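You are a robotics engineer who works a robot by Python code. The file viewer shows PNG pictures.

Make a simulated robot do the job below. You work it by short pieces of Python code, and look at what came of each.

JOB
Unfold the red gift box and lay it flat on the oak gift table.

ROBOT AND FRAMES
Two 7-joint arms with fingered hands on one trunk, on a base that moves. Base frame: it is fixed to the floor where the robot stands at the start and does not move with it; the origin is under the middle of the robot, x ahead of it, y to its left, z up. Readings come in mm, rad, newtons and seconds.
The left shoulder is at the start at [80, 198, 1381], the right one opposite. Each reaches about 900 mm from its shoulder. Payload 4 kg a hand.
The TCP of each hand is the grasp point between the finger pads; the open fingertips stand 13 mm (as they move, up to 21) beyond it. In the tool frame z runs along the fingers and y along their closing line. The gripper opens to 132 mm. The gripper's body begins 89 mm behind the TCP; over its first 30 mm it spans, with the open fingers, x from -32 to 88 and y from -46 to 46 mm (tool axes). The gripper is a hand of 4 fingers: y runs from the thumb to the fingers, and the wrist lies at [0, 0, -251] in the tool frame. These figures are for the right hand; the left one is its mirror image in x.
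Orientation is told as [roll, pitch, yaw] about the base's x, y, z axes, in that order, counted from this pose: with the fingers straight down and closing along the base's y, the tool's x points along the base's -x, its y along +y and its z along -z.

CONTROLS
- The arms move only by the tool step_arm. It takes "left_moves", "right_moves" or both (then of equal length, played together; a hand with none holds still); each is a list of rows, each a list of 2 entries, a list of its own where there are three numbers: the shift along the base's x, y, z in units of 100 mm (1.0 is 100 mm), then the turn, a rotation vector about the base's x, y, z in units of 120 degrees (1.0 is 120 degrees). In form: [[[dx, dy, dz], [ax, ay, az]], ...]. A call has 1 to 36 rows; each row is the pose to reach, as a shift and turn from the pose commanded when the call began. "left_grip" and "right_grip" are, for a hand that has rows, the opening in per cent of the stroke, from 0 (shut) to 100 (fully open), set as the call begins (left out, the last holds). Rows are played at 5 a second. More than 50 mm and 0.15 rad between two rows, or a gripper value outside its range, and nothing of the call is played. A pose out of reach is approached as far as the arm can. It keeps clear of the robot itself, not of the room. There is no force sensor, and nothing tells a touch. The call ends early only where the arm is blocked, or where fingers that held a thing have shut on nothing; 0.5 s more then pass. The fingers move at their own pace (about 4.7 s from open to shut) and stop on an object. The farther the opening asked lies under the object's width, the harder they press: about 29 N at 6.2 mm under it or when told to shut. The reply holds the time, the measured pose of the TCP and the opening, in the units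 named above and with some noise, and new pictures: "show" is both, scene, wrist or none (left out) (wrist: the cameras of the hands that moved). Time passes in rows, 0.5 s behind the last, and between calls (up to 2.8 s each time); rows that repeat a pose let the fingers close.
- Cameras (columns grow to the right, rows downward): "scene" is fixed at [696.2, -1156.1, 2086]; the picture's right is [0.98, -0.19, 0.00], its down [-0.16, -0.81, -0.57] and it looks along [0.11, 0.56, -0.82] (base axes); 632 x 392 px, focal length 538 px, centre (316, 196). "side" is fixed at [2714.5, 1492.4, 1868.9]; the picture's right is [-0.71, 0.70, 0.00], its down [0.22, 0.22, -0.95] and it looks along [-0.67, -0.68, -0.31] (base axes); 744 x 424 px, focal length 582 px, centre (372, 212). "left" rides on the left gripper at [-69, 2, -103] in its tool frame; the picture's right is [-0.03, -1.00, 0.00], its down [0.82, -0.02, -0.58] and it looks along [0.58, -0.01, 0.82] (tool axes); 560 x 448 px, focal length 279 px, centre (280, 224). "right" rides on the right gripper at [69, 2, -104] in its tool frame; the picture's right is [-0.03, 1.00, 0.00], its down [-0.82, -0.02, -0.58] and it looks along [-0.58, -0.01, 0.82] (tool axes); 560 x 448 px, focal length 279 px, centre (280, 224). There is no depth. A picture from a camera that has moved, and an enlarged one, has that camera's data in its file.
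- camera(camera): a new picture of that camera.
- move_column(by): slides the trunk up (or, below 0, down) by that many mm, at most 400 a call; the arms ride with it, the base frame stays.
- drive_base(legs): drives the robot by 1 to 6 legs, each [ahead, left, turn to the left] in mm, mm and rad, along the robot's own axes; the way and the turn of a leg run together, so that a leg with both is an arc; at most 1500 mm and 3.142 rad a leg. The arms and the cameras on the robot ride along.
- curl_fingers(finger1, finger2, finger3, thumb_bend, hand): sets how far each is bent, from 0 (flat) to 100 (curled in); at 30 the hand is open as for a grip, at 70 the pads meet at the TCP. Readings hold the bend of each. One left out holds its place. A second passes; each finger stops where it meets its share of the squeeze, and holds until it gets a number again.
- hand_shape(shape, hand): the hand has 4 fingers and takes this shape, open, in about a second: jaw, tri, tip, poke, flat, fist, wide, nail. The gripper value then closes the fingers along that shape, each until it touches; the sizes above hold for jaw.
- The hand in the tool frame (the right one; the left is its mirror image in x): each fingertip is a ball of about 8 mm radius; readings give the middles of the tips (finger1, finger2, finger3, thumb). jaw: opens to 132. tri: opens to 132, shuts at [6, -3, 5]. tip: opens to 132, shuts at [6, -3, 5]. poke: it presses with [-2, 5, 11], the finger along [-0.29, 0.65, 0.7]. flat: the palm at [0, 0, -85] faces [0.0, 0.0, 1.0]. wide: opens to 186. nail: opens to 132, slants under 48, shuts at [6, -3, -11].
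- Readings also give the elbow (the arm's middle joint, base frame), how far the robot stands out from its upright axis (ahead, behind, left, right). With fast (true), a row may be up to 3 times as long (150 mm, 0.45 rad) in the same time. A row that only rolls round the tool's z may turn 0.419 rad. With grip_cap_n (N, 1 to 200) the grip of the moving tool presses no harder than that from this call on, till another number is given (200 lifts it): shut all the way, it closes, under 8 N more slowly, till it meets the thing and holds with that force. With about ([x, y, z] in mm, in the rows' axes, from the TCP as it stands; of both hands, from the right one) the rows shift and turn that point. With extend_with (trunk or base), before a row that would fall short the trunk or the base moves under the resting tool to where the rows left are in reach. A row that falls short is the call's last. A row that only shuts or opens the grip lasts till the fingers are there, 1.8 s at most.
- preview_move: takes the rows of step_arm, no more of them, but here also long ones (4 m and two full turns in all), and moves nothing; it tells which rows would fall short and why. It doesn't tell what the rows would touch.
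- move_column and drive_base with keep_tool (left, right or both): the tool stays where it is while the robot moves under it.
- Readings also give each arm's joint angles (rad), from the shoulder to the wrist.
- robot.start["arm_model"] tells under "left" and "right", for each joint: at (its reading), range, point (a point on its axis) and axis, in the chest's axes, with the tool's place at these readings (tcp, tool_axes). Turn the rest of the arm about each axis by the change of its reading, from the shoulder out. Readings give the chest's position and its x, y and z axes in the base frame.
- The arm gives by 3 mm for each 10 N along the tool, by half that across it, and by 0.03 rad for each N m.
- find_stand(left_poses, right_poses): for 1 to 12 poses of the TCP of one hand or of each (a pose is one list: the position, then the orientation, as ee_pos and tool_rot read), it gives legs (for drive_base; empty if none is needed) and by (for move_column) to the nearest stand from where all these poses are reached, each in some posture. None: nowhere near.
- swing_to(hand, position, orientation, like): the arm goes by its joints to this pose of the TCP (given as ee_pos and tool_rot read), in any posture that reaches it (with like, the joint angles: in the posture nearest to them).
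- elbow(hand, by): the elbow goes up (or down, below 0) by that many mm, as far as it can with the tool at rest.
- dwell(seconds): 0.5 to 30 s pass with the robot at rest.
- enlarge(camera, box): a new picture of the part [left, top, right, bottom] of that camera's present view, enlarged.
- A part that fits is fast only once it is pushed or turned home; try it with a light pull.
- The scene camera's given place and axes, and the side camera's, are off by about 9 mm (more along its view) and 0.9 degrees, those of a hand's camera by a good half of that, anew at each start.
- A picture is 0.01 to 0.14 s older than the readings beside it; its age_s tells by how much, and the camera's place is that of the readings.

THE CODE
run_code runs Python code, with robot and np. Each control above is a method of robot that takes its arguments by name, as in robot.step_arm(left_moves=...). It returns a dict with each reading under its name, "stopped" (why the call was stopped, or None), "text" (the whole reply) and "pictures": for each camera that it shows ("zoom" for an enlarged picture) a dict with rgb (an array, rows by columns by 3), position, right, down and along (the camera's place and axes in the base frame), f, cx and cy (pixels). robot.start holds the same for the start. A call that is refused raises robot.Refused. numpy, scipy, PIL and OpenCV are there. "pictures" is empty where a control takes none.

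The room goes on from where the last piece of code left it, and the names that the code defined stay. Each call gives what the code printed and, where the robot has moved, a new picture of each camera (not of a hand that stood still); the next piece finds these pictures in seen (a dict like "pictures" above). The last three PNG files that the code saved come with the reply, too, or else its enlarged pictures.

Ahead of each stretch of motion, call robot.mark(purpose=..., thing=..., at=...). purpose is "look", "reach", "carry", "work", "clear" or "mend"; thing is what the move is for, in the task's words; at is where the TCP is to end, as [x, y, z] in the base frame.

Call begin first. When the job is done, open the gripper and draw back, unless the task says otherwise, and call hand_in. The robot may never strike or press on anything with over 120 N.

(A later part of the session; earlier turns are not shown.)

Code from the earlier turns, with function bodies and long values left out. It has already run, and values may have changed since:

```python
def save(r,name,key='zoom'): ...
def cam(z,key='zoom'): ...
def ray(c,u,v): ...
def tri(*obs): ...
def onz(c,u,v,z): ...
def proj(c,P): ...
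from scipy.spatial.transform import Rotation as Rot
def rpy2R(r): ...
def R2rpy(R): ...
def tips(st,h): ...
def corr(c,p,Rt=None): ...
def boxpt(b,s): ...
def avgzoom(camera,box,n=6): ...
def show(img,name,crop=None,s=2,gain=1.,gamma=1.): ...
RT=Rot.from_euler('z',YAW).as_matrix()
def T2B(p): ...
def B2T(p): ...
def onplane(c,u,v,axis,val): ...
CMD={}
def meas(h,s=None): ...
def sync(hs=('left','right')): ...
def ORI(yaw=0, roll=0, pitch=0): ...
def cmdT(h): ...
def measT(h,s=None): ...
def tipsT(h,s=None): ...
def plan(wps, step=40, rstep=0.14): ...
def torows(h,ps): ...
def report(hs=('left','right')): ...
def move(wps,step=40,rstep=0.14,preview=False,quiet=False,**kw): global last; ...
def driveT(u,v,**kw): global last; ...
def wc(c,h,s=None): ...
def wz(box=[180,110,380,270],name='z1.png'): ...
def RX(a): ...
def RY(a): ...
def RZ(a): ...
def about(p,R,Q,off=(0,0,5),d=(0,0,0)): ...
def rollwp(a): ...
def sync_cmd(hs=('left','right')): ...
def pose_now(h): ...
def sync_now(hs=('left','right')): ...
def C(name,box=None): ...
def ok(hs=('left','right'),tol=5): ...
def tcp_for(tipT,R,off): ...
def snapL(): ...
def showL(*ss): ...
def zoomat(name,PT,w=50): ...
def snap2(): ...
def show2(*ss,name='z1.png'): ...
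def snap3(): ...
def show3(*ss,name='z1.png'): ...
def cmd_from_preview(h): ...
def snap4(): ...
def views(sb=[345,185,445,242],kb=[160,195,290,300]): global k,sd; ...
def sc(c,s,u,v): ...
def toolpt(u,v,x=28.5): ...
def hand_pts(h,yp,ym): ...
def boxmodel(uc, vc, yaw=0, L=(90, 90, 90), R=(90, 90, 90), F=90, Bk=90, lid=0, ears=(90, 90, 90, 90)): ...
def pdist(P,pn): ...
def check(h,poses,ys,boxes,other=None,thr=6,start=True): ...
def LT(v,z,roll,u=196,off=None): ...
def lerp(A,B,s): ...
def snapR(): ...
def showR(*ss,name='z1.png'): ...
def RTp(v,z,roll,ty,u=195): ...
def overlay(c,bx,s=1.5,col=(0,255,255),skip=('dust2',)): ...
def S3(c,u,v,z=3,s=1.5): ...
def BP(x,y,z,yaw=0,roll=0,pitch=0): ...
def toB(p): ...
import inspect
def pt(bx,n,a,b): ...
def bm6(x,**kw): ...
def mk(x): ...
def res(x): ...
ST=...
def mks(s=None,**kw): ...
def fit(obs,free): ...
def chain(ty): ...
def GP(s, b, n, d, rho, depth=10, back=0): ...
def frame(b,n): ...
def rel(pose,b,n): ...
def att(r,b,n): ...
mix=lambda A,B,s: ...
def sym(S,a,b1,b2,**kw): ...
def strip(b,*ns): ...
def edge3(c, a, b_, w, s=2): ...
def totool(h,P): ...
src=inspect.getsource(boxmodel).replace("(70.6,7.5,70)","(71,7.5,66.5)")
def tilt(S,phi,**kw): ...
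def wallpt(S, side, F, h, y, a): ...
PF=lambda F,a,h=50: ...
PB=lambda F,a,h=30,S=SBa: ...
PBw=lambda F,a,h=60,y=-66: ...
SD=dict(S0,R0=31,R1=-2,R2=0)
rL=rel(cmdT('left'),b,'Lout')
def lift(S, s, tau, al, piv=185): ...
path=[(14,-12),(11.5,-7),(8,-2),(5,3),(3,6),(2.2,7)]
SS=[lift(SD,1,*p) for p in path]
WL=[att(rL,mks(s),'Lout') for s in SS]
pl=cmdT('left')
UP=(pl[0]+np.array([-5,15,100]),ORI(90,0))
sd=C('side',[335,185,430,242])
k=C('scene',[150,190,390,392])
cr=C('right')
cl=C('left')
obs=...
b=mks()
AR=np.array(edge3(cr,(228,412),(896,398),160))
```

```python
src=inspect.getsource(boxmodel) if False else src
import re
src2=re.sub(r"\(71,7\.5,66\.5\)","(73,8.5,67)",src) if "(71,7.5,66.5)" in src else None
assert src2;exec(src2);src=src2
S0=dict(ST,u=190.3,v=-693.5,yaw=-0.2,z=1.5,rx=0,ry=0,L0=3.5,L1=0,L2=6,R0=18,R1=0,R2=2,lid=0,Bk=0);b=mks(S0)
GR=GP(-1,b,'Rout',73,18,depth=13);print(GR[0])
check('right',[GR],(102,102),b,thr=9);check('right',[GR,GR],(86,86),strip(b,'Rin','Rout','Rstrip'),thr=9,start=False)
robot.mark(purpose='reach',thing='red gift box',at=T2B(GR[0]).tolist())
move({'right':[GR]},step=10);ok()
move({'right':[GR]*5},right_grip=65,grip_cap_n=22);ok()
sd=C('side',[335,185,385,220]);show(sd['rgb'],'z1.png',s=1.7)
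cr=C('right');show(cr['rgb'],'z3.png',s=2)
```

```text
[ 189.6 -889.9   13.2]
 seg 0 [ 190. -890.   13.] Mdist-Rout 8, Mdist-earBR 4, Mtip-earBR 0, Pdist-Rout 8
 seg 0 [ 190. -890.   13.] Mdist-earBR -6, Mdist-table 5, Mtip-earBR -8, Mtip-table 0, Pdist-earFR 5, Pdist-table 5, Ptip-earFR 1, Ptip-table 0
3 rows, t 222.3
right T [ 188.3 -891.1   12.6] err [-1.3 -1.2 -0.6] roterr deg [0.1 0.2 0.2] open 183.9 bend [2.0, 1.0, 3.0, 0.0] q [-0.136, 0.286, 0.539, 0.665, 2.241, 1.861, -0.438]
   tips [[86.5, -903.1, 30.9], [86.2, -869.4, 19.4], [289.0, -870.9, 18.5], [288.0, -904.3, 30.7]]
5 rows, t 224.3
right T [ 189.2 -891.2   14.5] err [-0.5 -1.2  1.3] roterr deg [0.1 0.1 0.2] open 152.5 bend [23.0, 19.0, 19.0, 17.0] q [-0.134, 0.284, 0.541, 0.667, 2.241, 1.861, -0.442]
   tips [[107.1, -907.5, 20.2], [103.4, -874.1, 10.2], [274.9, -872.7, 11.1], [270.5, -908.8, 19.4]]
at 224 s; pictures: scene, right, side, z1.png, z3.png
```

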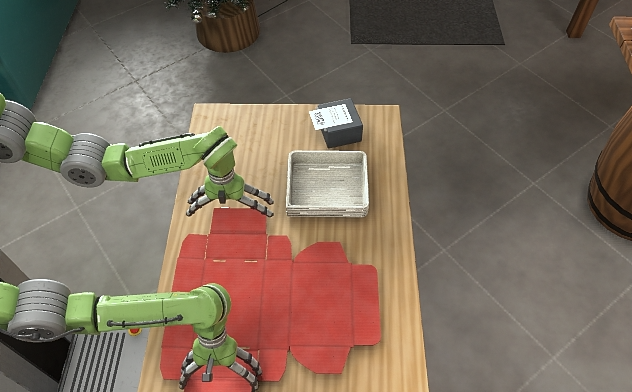

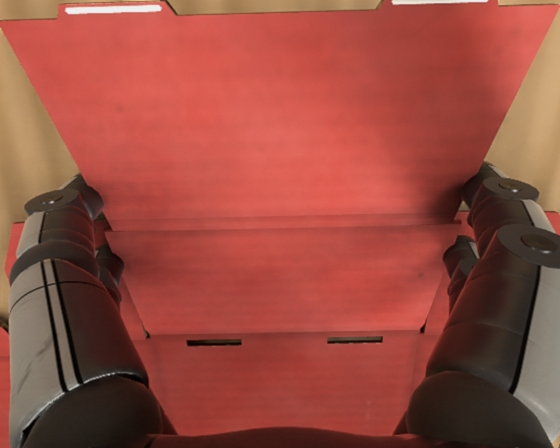

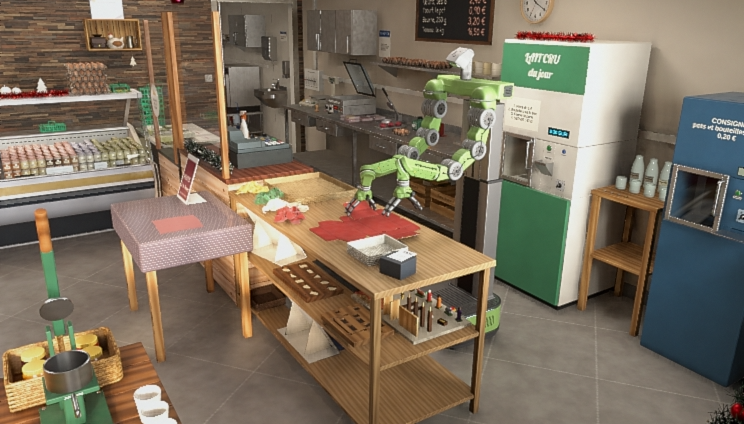

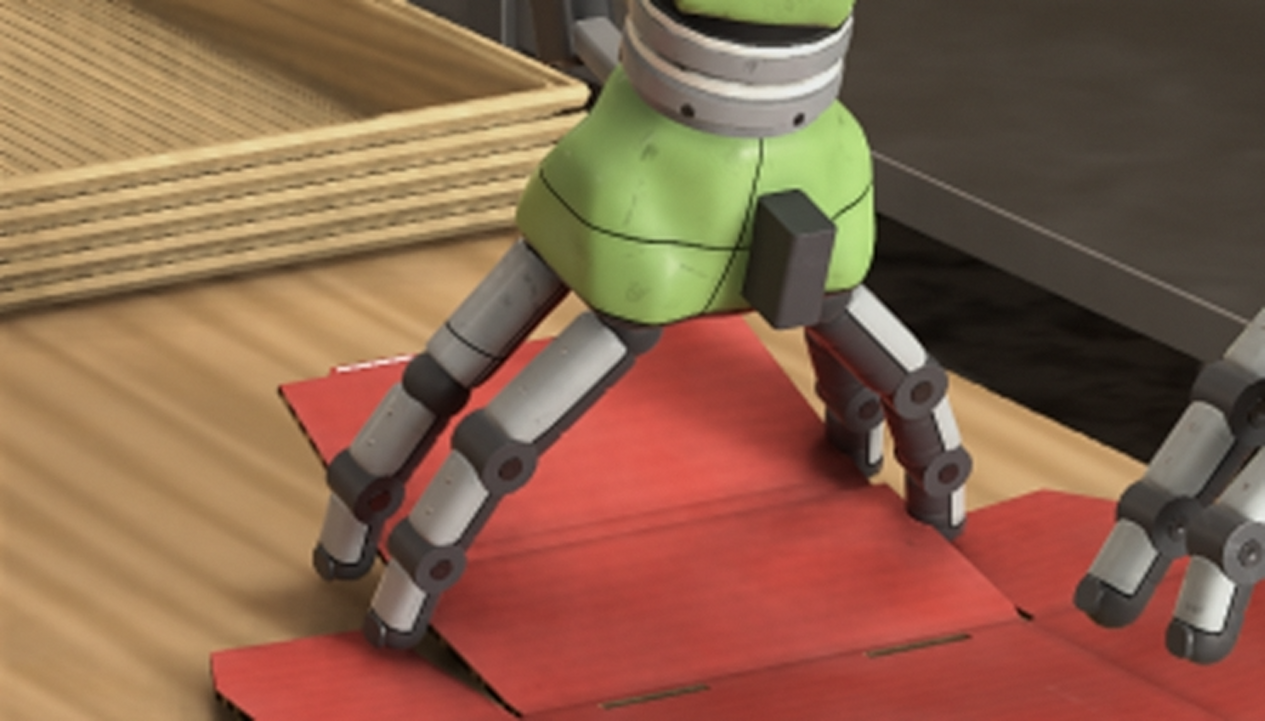

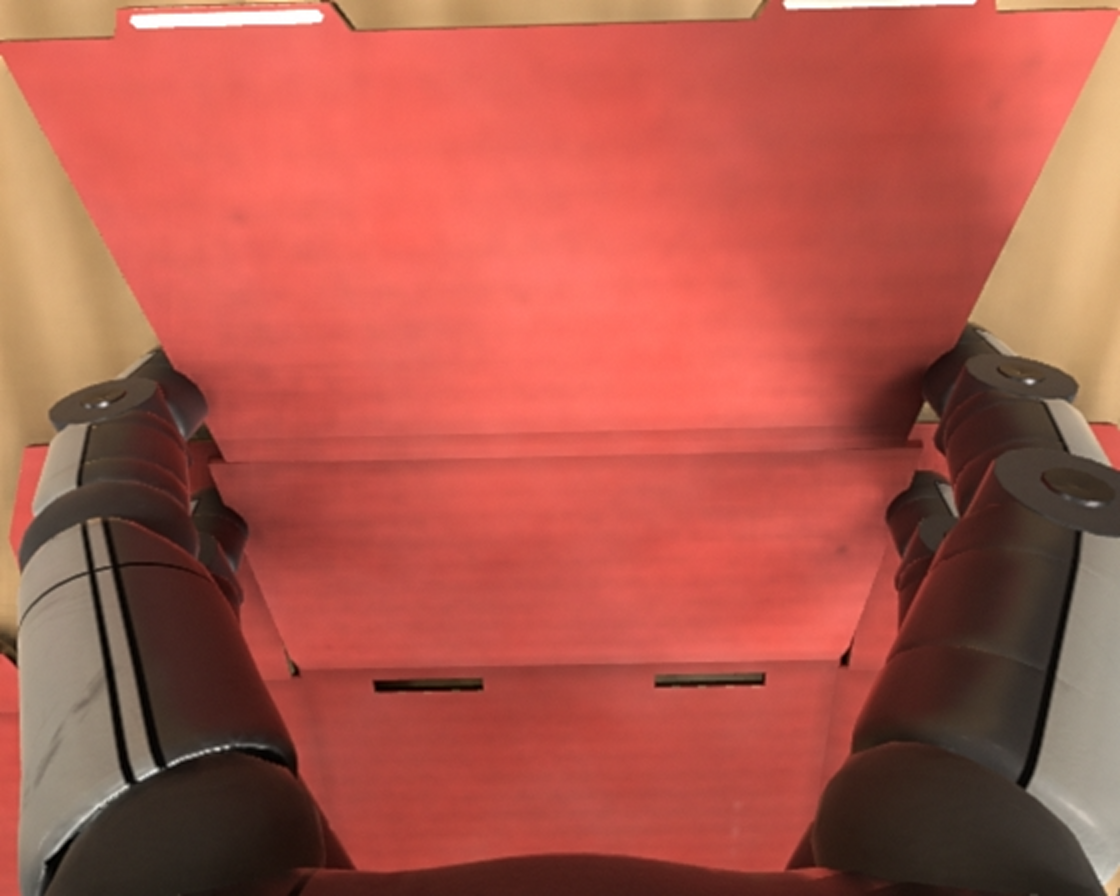

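```python
S0=dict(S0,z=0,R0=16.5);b=mks(S0);rR=rel(cmdT('right'),b,'Rout');print(rR[0])
path=[(0.7,16.5),(2.5,14),(5.5,8),(9,0),(12.5,-8),(15,-15),(16.3,-19),(16.8,-21)]
SS=[lift(S0,-1,*p) for p in path];WR=[att(rR,mks(s),'Rout') for s in SS]
check('right',WR,(86,86),[strip(mks(s),'Rin','Rout','Rstrip','earFR','earBR') for s in SS],thr=6,other=('left',cmdT('left'),(102,102)))
r=move({'right':WR},preview=True);assert r['text'].startswith('every row')
robot.mark(purpose='work',thing='red gift box',at=T2B(WR[-1][0]).tolist())
move({'right':WR})
sd=C('side',[335,185,430,242]);show(sd['rgb'],'z1.png',s=2)
k=C('scene',[150,190,390,392]);show(k['rgb'],'z2.png',s=2)
cr=C('right');show(cr['rgb'],'z3.png',s=2,gamma=.8)
```

```text
[-0.  73.7  9.6]
 seg 0 [ 190. -890.   17.] Mtip-table 4, Ptip-table 4
 seg 1 [ 190. -890.   23.] 
 seg 2 [ 190. -889.   32.] 
 seg 3 [ 190. -886.   40.] 
 seg 4 [ 190. -881.   48.] 
 seg 5 [ 190. -874.   53.] 
 seg 6 [ 190. -870.   55.] 
 seg 7 [ 190. -868.   55.] 
8 rows every row is in reach
right fingertips at the last pose, as now bent (base frame): [[468.0, -736.0, 872.0], [471.0, -703.0, 886.0], [639.0, -740.0, 887.0], [627.0, -771.0, 872.0]]
8 rows, t 226.5
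right T [ 189.4 -869.9   55.3] err [-0.3 -1.6  0.2] roterr deg [ 0.  -0.2  0. ] open 152.4 bend [23.0, 19.0, 20.0, 17.0] q [0.15, 0.232, 0.63, 0.747, 2.803, 2.028, -0.805]
   tips [[107.2, -886.1, 49.5], [103.6, -853.5, 61.9], [273.9, -853.1, 64.0], [269.1, -886.4, 48.4]]
at 226 s; pictures: scene, right, side, z1.png, z2.png, z3.png
```

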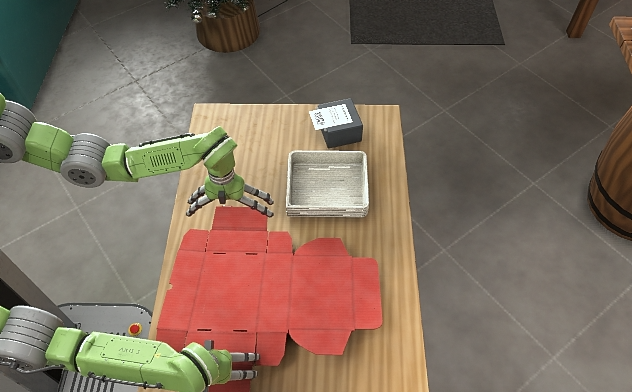

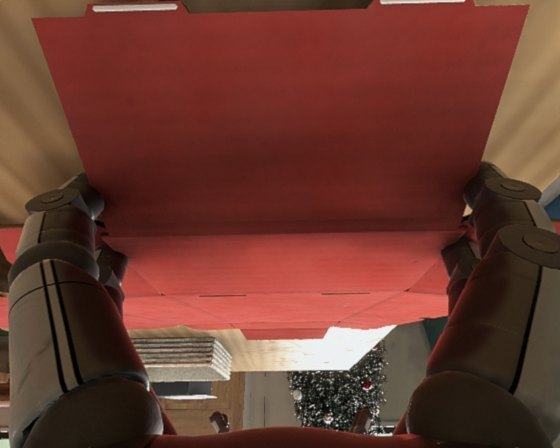

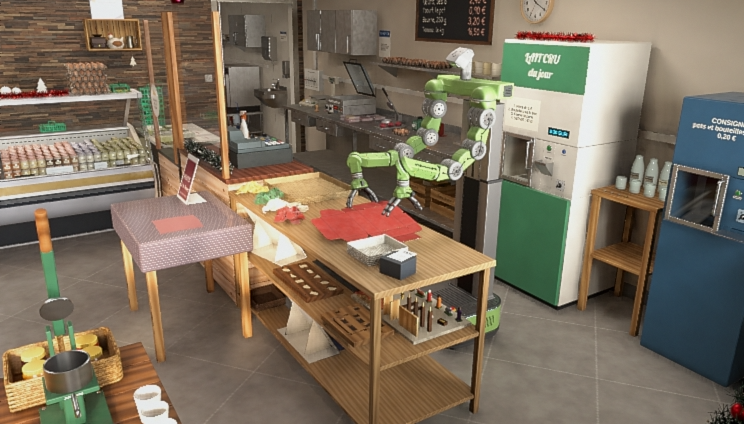

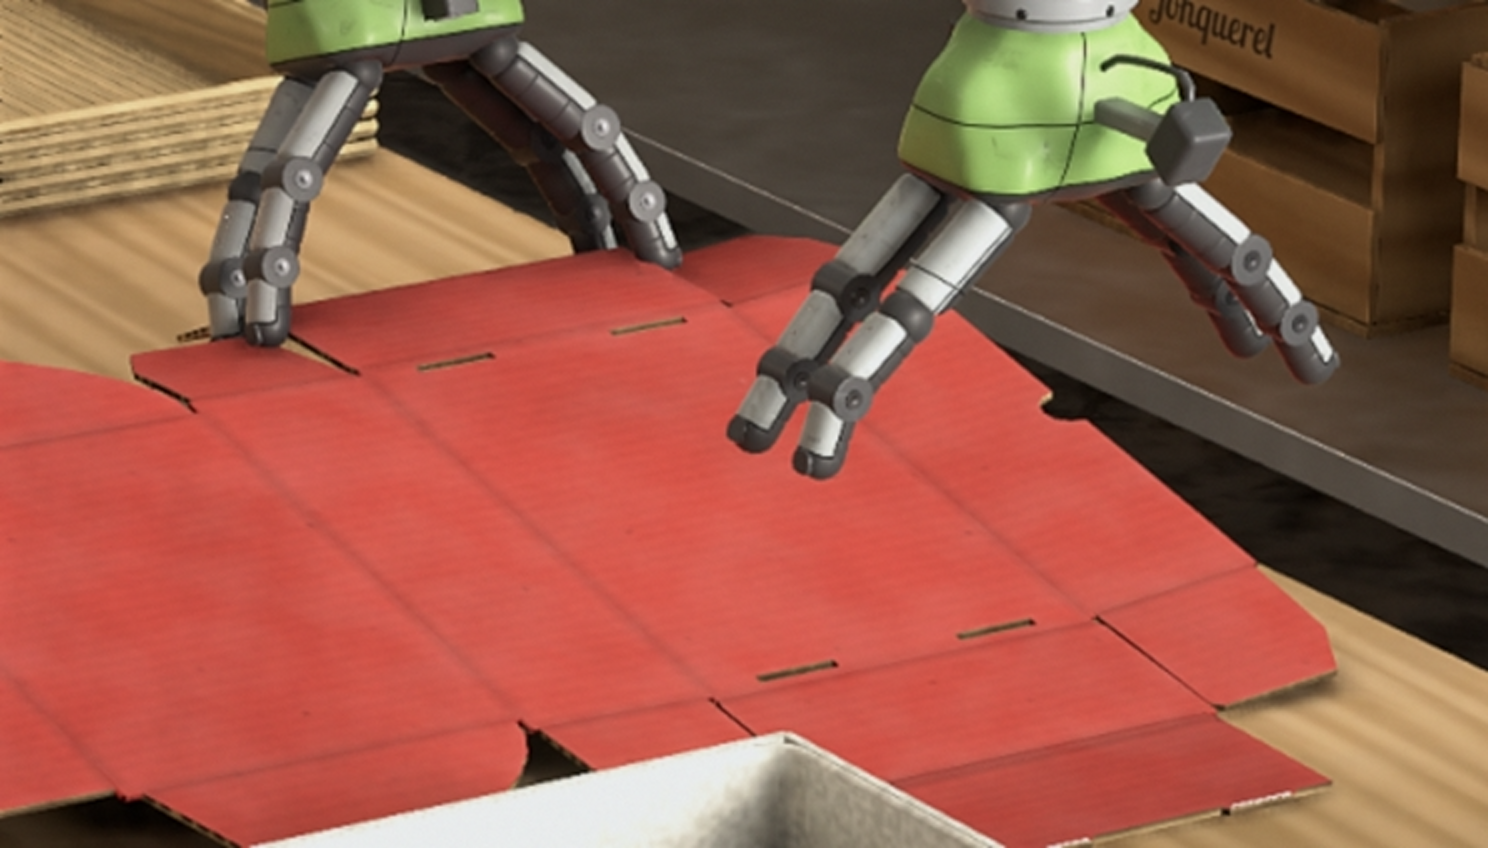

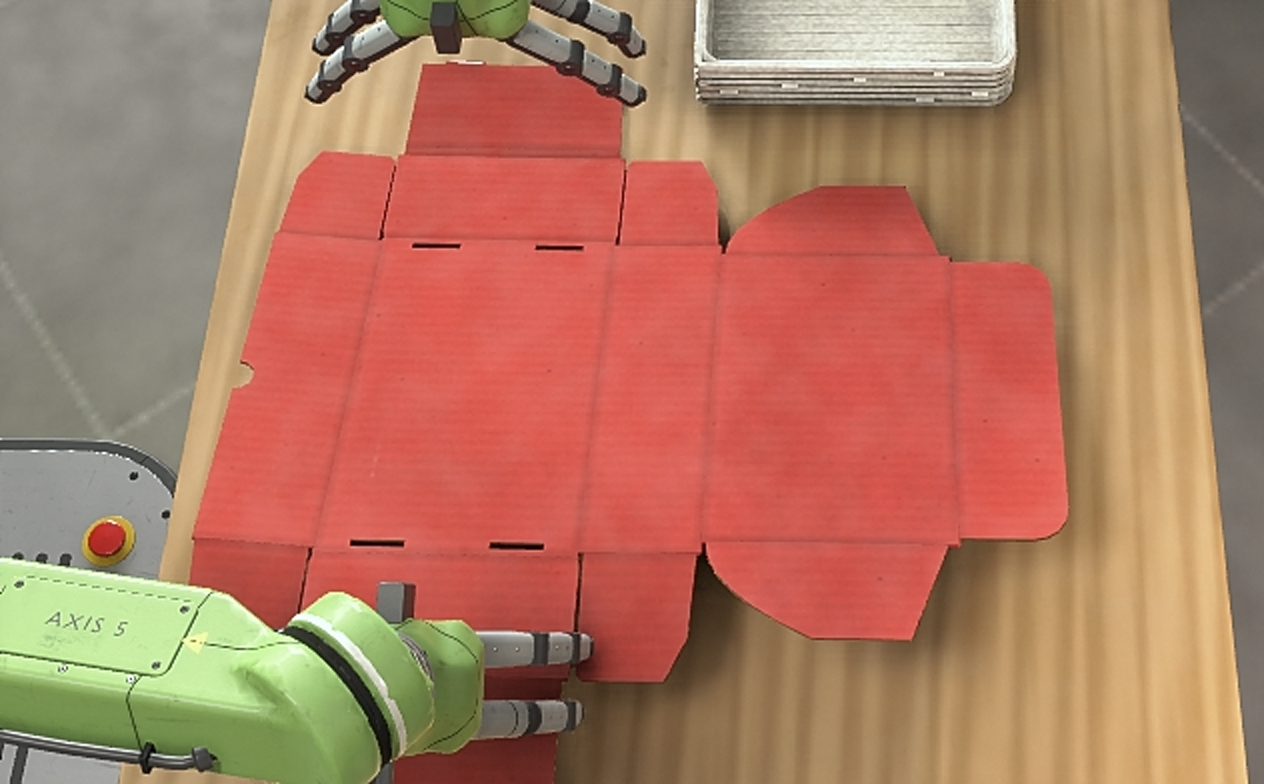

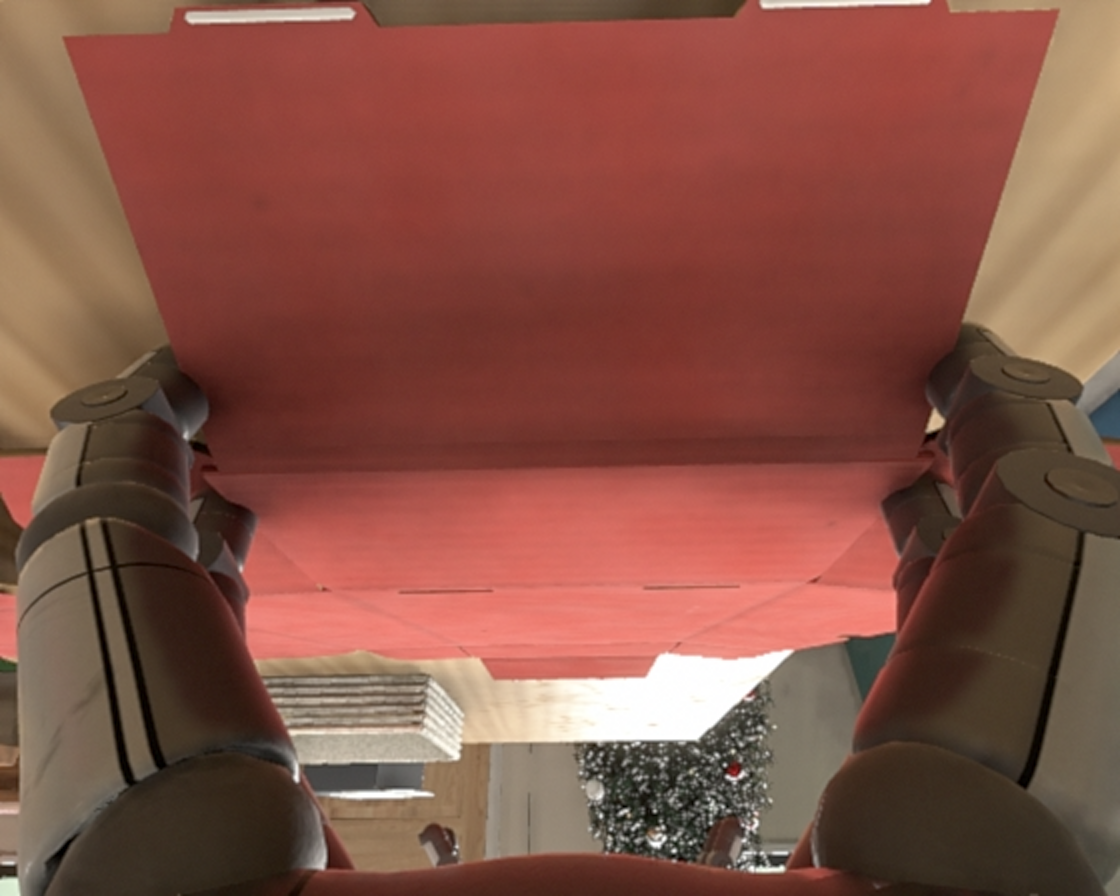

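```python
P_={}
for nm,a,c in (('base BL',(618,241),(714,700)),('base FL',(382,237),(1097,618)),('base BR',(580,554),(359,373)),('base FR',(311,549),(731,303)),('Lout front',(398,154),(1217,712)),('Lin front',(422,66),(1331,781)),('F left',(275,232),(1257,564))):
    x,e=tri(sc(k,2,*a),sc(sd,2,*c));P_[nm]=B2T(x);print(nm,B2T(x),e)
d_=P_['base BR']+P_['base FR']-P_['base BL']-P_['base FL'];print('tilt',np.degrees(np.arctan2(d_[2],-d_[1])))
E_=np.mean(edge3(cr,(63,38),(1059,11),148),0);B_=np.mean(edge3(cr,(207,447),(925,436),148),0);A_=np.mean(edge3(cr,(216,474),(918,461),148),0);C_=np.mean(edge3(cr,(324,589),(814,581),160),0)
ang=lambda p,q:np.degrees(np.arctan2((q-p)[2],-(q-p)[1]))
print(C_,A_,B_,E_,ang(C_,A_),ang(A_,B_),ang(B_,E_))
```

```text
base BL [ 273.  -556.8   12.2] [0.0, 0.0]
base FL [ 111.6 -555.5   12.7] [0.0, 0.0]
base BR [ 269.9 -797.    62.8] [0.2, 0.2]
base FR [ 108.6 -795.6   63.5] [0.2, 0.2]
Lout front [ 112.  -482.4    0.8] [0.6, 0.6]
Lin front [ 119.9 -407.4    1. ] [0.3, 0.3]
F left [  40.3 -556.4   19.9] [0.3, 0.3]
tilt 11.91674600246131
[ 189.5 -797.9   61.4] [ 189.  -874.1   65.6] [ 189.1 -879.4   62.7] [ 188.2 -941.2   31. ] 3.16451675474158 -28.989471932274473 -27.11096737313197
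at 226 s; pictures: none, as the robot has not moved
```

```python
print([ (j['range']) for j in robot.start['arm_model']['right']['joints']] if 'joints' in robot.start['arm_model']['right'] else robot.start['arm_model']['right'].keys())
p,R=cmdT('right');print(np.degrees(Rot.from_matrix(R@ORI(90).T).as_rotvec()))
for roll,z,dv in ((19.5,24,0),(22,26,0),(25,30,0),(25,30,15)):
    print(roll,z,dv,end=' ');r=move({'right':[(np.array([p[0],p[1]-5+dv,z]),ORI(90,roll))]},preview=True)
```

```text
dict_keys(['at', 'range', 'point', 'axis', 'slides', 'tcp', 'tool_axes'])
[19.5 -0.  -0.2]
19.5 24 0 1 rows every row is in reach
right fingertips at the last pose, as now bent (base frame): [[467.0, -741.0, 841.0], [470.0, -708.0, 855.0], [637.0, -744.0, 856.0], [625.0, -775.0, 841.0]]
22 26 0 1 rows every row is in reach
right fingertips at the last pose, as now bent (base frame): [[467.0, -741.0, 843.0], [470.0, -708.0, 858.0], [637.0, -745.0, 858.0], [625.0, -775.0, 842.0]]
25 30 0 1 rows every row is in reach
right fingertips at the last pose, as now bent (base frame): [[467.0, -741.0, 846.0], [470.0, -709.0, 863.0], [637.0, -745.0, 863.0], [625.0, -775.0, 845.0]]
25 30 15 1 rows right hand would fall short: row 1 (row 1: joint 5 at its end (1 is at the shoulder); short by 5.0 mm and 0.017 rad; another posture of the arm reaches the last pose; with extend_with the robot looks for a place from which the rows are in reach)
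right fingertips at the last pose, as now bent (base frame): [[470.0, -726.0, 846.0], [473.0, -694.0, 863.0], [640.0, -730.0, 863.0], [629.0, -760.0, 845.0]]
at 226 s; pictures: scene, side
```

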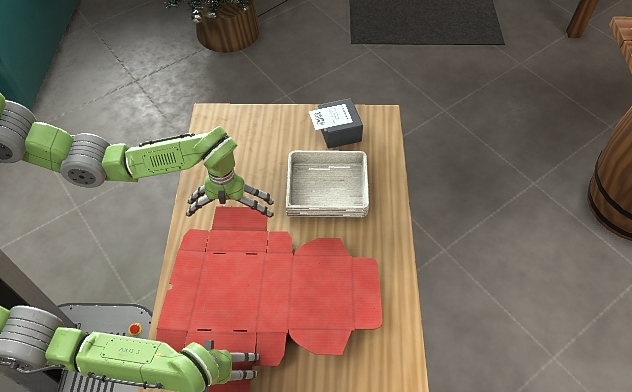

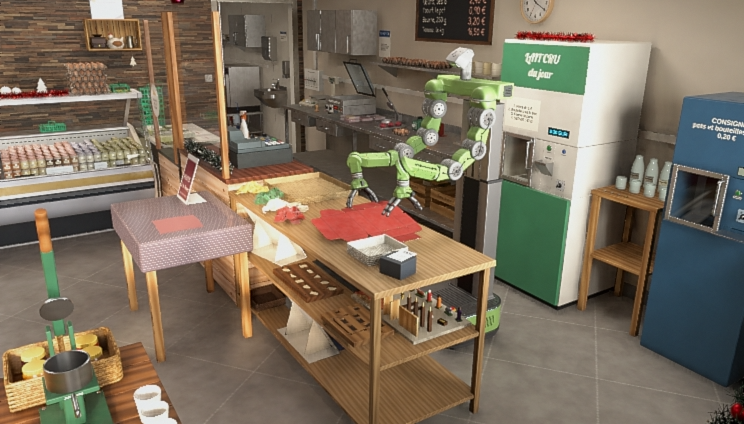

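```python
tC,tA,tB,tE=[totool('right',q) for q in (C_,A_,B_,E_)];print(tC,tA,tB,tE)
ci=tC+(tA-tC)*(-18-tC[0])/(tA[0]-tC[0]);co=tB+(tE-tB)*(18-tB[0])/(tE[0]-tB[0]);ci[1]=co[1]=0;print(ci,co)
li=np.linalg.norm((ci-tC)[[0,2]]);la=np.linalg.norm((tA-ci)[[0,2]]);lb=np.linalg.norm((co-tB)[[0,2]]);le=np.linalg.norm((tE-co)[[0,2]])+3;ls=np.linalg.norm((tB-tA)[[0,2]]);print(li,la,ls,lb,le)
for roll,z in ((19.5,28),(19.5,22),(19.5,18),(23,26),(23,22),(23,19),(25,28),(25,24),(25,21),(27,26),(27,23)):
    R=ORI(90,roll);zi=z+(R@ci)[2];zo=z+(R@co)[2]
    ai=-np.degrees(np.arcsin((zo-3)/le));Bn=np.clip((ai+27+roll-19.5)*0.9,0,20);as_=ai-Bn
    zA=zo-lb*np.sin(np.radians(ai))-ls*np.sin(np.radians(as_));ao=np.degrees(np.arcsin((zA-zi)/la));Hc=zi-li*np.sin(np.radians(ao))-3;tau=np.degrees(np.arcsin(Hc/295))
    print(roll,z,'inner %.1f A %.1f B %.1f outer %.1f Hc %.1f crease %.1f tipz %.1f'%(ai,as_-ao,Bn,ao,Hc,ao-tau,z+(R@np.array([18,0,1]))[2]))
```

```text
[-70.8   1.   18.6] [ -0.4   1.2 -10.8] [ 5.6  1.1 -9.8] [74.4  1.9 -0.6]
[-18.    0.   -3.4] [18.   0.  -8.1]
57.21241620882746 19.091502416477883 6.0535638777465355 12.524681824975387 59.91185728684184
19.5 28 inner -26.4 A -29.2 B 0.5 outer 2.2 Hc 32.0 crease -4.0 tipz 21.0
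19.5 22 inner -20.2 A -24.6 B 6.1 outer -1.7 Hc 29.9 crease -7.5 tipz 15.0
19.5 18 inner -16.2 A -21.6 B 9.8 outer -4.3 Hc 28.6 crease -9.9 tipz 11.0
23 26 inner -23.1 A -24.3 B 6.7 outer -5.5 Hc 38.6 crease -13.0 tipz 18.0
23 22 inner -19.0 A -21.2 B 10.4 outer -8.1 Hc 37.2 crease -15.4 tipz 14.0
23 19 inner -15.9 A -19.0 B 13.1 outer -10.1 Hc 36.2 crease -17.1 tipz 11.0
25 28 inner -24.4 A -23.9 B 7.3 outer -7.8 Hc 43.4 crease -16.2 tipz 19.5
25 24 inner -20.3 A -20.9 B 11.0 outer -10.4 Hc 42.1 crease -18.6 tipz 15.5
25 21 inner -17.3 A -18.5 B 13.7 outer -12.4 Hc 41.0 crease -20.4 tipz 12.5
27 26 inner -21.6 A -20.5 B 11.6 outer -12.7 Hc 46.8 crease -21.9 tipz 16.9
27 23 inner -18.6 A -18.2 B 14.3 outer -14.8 Hc 45.8 crease -23.7 tipz 13.9
at 226 s; pictures: none, as the robot has not moved
```

```python
pr=cmdT('right');T_=(np.array([189.7,-882,23.5]),RZ(-.2)@ORI(90,27))
WR=[lerp(pr,T_,s) for s in (.2,.45,.65,.8,.92,1)]
r=move({'right':WR},preview=True);assert r['text'].startswith('every row')
robot.mark(purpose='work',thing='red gift box',at=T2B(WR[-1][0]).tolist())
move({'right':WR})
sd=C('side',[335,185,430,242]);show(sd['rgb'],'z1.png',s=2)
k=C('scene',[150,190,390,392]);show(k['rgb'],'z2.png',s=2)
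cr=C('right');show(cr['rgb'],'z3.png',s=2,gamma=.8)
```

```text
6 rows right hand would fall short: row 5, 6 (row 5: joint 5 at its end (1 is at the shoulder); short by 7.0 mm and 0.017 rad; another posture of the arm reaches the last pose; with extend_with the robot looks for a place from which the rows are in reach)
right fingertips at the last pose, as now bent (base frame): [[465.0, -748.0, 839.0], [468.0, -717.0, 857.0], [635.0, -754.0, 857.0], [624.0, -783.0, 838.0]]
Traceback (most recent call last):
  File "code141", line 3, in <module>
    r=move({'right':WR},preview=True);assert r['text'].startswith('every row')
                                             ~~~~~~~~~~~~~~~~~~~~^^^^^^^^^^^^^
AssertionError
at 226 s; pictures: scene, side
```

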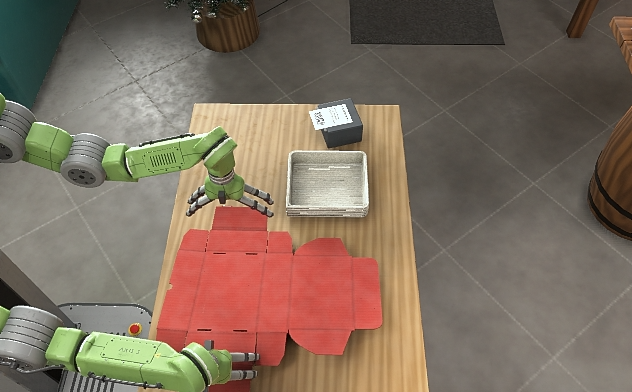

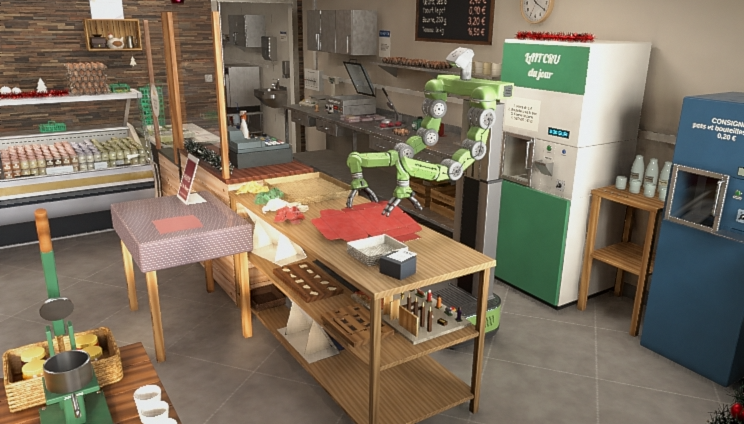

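```python
print(robot.start['arm_model']['right']['range'])
for roll,z,v in ((25,21,-882),(25,21,-895),(26,22,-895),(27,23,-905),(24,20,-882)):
    T_=(np.array([189.7,v,z]),RZ(-.2)@ORI(90,roll));print(roll,z,v,end=' ')
    r=robot.preview_move(right_moves=torows('right',plan({'right':[lerp(pr,T_,s) for s in (.2,.45,.65,.8,.92,1)]})['right']));print(r['text'][:130].split('\n')[0])
```

```text
[[-1.8675, 1.8675], [-1.15192, 2.16421], [-0.45379, 1.65806], [0.03491, 2.56563], [-2.86234, 2.86234], [-2.86234, 2.86234], [-3.00197, 3.00197]]
25 21 -882 right hand would fall short: row 5, 6 (row 5: joint 5 at its end (1 is at the shoulder); short by 3.0 mm and 0.0 rad; another post
25 21 -895 right hand would fall short: row 5, 6 (row 5: joint 5 at its end (1 is at the shoulder); short by 3.0 mm and 0.0 rad; another post
26 22 -895 right hand would fall short: row 5, 6 (row 5: joint 5 at its end (1 is at the shoulder); short by 5.0 mm and 0.017 rad; another po
27 23 -905 right hand would fall short: row 5, 6 (row 5: joint 5 at its end (1 is at the shoulder); short by 8.0 mm and 0.017 rad; another po
24 20 -882 right hand would fall short: row 6 (row 6: joint 5 at its end (1 is at the shoulder); short by 4.0 mm and 0.0 rad; another posture
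at 226 s; pictures: scene, side
```

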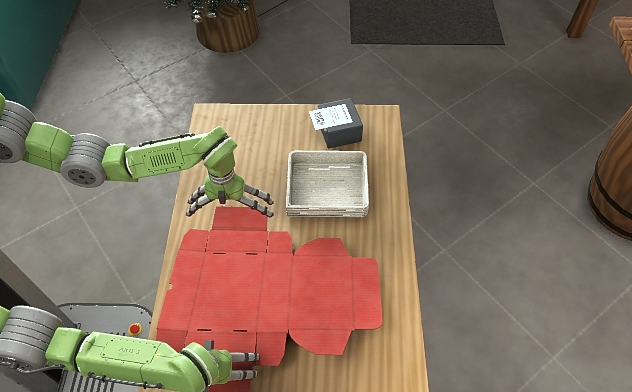

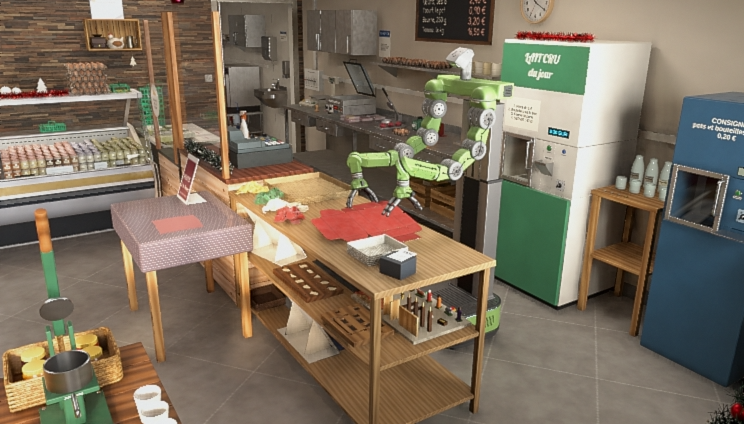

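```python
for roll,z,v in ((27,55,-878),(26,55,-878),(28,55,-878),(27,85,-878),(29,85,-878),(29,115,-878)):
    T_=(np.array([189.7,v,z]),RZ(-.2)@ORI(90,roll));print(roll,z,v,end=' ')
    r=robot.preview_move(right_moves=torows('right',plan({'right':[lerp(pr,T_,s) for s in (.2,.45,.65,.8,.92,1)]})['right']));print(r['text'][:130].split('\n')[0])
```

```text
27 55 -878 every row is in reach
26 55 -878 every row is in reach
28 55 -878 every row is in reach
27 85 -878 every row is in reach
29 85 -878 every row is in reach
29 115 -878 every row is in reach
at 226 s; pictures: scene, side
```

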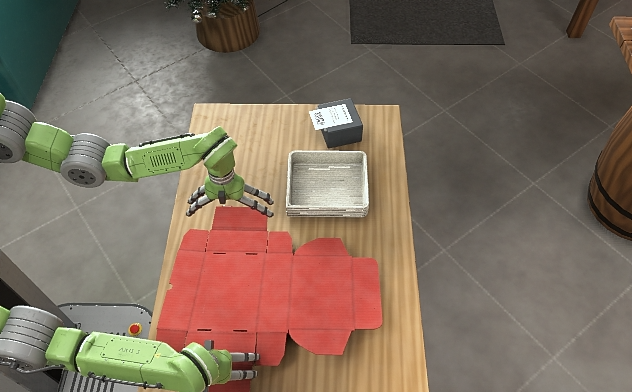

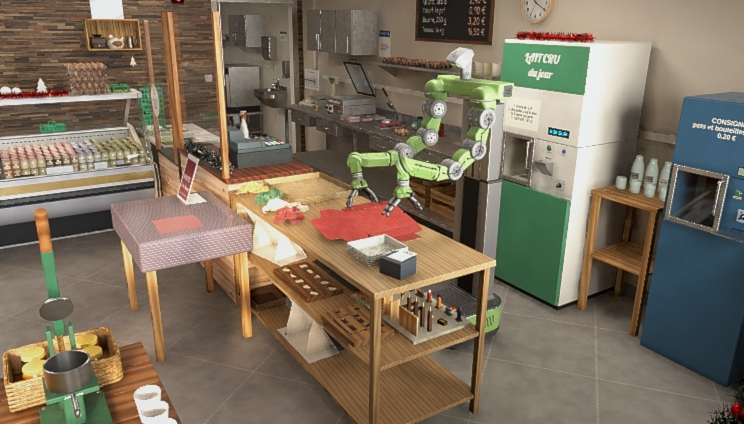

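```python
robot.mark(purpose='work',thing='red gift box',at=T2B([189.7,-871,23.5]).tolist())
last=robot.move_column(by=-31);print(last['stopped'],last['chest position'])
for h in CMD: CMD[h]=(CMD[h][0]-np.array([0,0,31.]),CMD[h][1])
report()
for h in CMD:
    q=cmd_from_preview(h);print(h,(q[0]-CMD[h][0])@RT)
    if np.linalg.norm(q[0]-CMD[h][0])>1.2: CMD[h]=(q[0],CMD[h][1])
ok()
pr=cmdT('right');T_=(np.array([189.7,-870,23.5]),RZ(-.2)@ORI(90,27))
WR=[lerp(pr,T_,s) for s in (.25,.55,.82,1)]
r=move({'right':WR},preview=True);assert r['text'].startswith('every row')
move({'right':WR})
sd=C('side',[335,185,430,242]);show(sd['rgb'],'z1.png',s=2)
k=C('scene',[150,190,390,392]);show(k['rgb'],'z2.png',s=2)
cr=C('right');show(cr['rgb'],'z3.png',s=2,gamma=.8)
```

```text
None [34.1, -434.3, 1356.8]
left T [ 185.1 -492.1   79.4] err [-1.6 -0.3 -3.4] roterr deg [ 0.1  0.2 -0.2] open 185.6 bend [2.0, 3.0, 1.0, 0.0] q [-0.016, 0.248, 0.524, 1.107, 2.231, 2.4, -0.895]
   tips [[83.2, -473.5, 92.4], [83.7, -509.7, 91.3], [287.6, -509.8, 91.8], [286.6, -473.0, 93.0]]
right T [ 188.7 -869.8   24.4] err [-0.9 -1.5  0.3] roterr deg [ 0.  -0.2  0. ] open 152.4 bend [23.0, 19.0, 20.0, 17.0] q [0.148, 0.225, 0.648, 0.731, 2.808, 2.019, -0.803]
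   tips [[106.6, -885.9, 18.5], [103.0, -853.3, 31.0], [273.2, -853.0, 33.2], [268.5, -886.3, 17.6]]
left cmd-meas [-0.6 -1.6  1.2] [-0.1 -0.1  0. ] res 0.6191446556456413
left [-2.2 -1.9 -2.2]
right cmd-meas [ 0.9 -0.7  0. ] [ 0.6  0.4 -0.3] res 0.6409135513696924
right [-0.  -2.1  0.4]
4 rows every row is in reach
right fingertips at the last pose, as now bent (base frame): [[469.0, -736.0, 839.0], [472.0, -704.0, 857.0], [639.0, -741.0, 857.0], [627.0, -770.0, 838.0]]
4 rows, t 228.9
right T [ 189.3 -869.1   23.2] err [-0.4  0.9 -0.3] roterr deg [ 0.2 -0.4  0. ] open 117.1 bend [23.0, 47.0, 49.0, 34.0] q [0.209, 0.394, 0.246, 1.011, 2.871, 2.145, -0.895]
   tips [[107.2, -884.4, 15.0], [145.3, -848.8, 23.2], [231.6, -848.9, 23.5], [270.9, -885.0, 14.5]]
at 229 s; pictures: scene, right, left, side, z1.png, z2.png, z3.png
```

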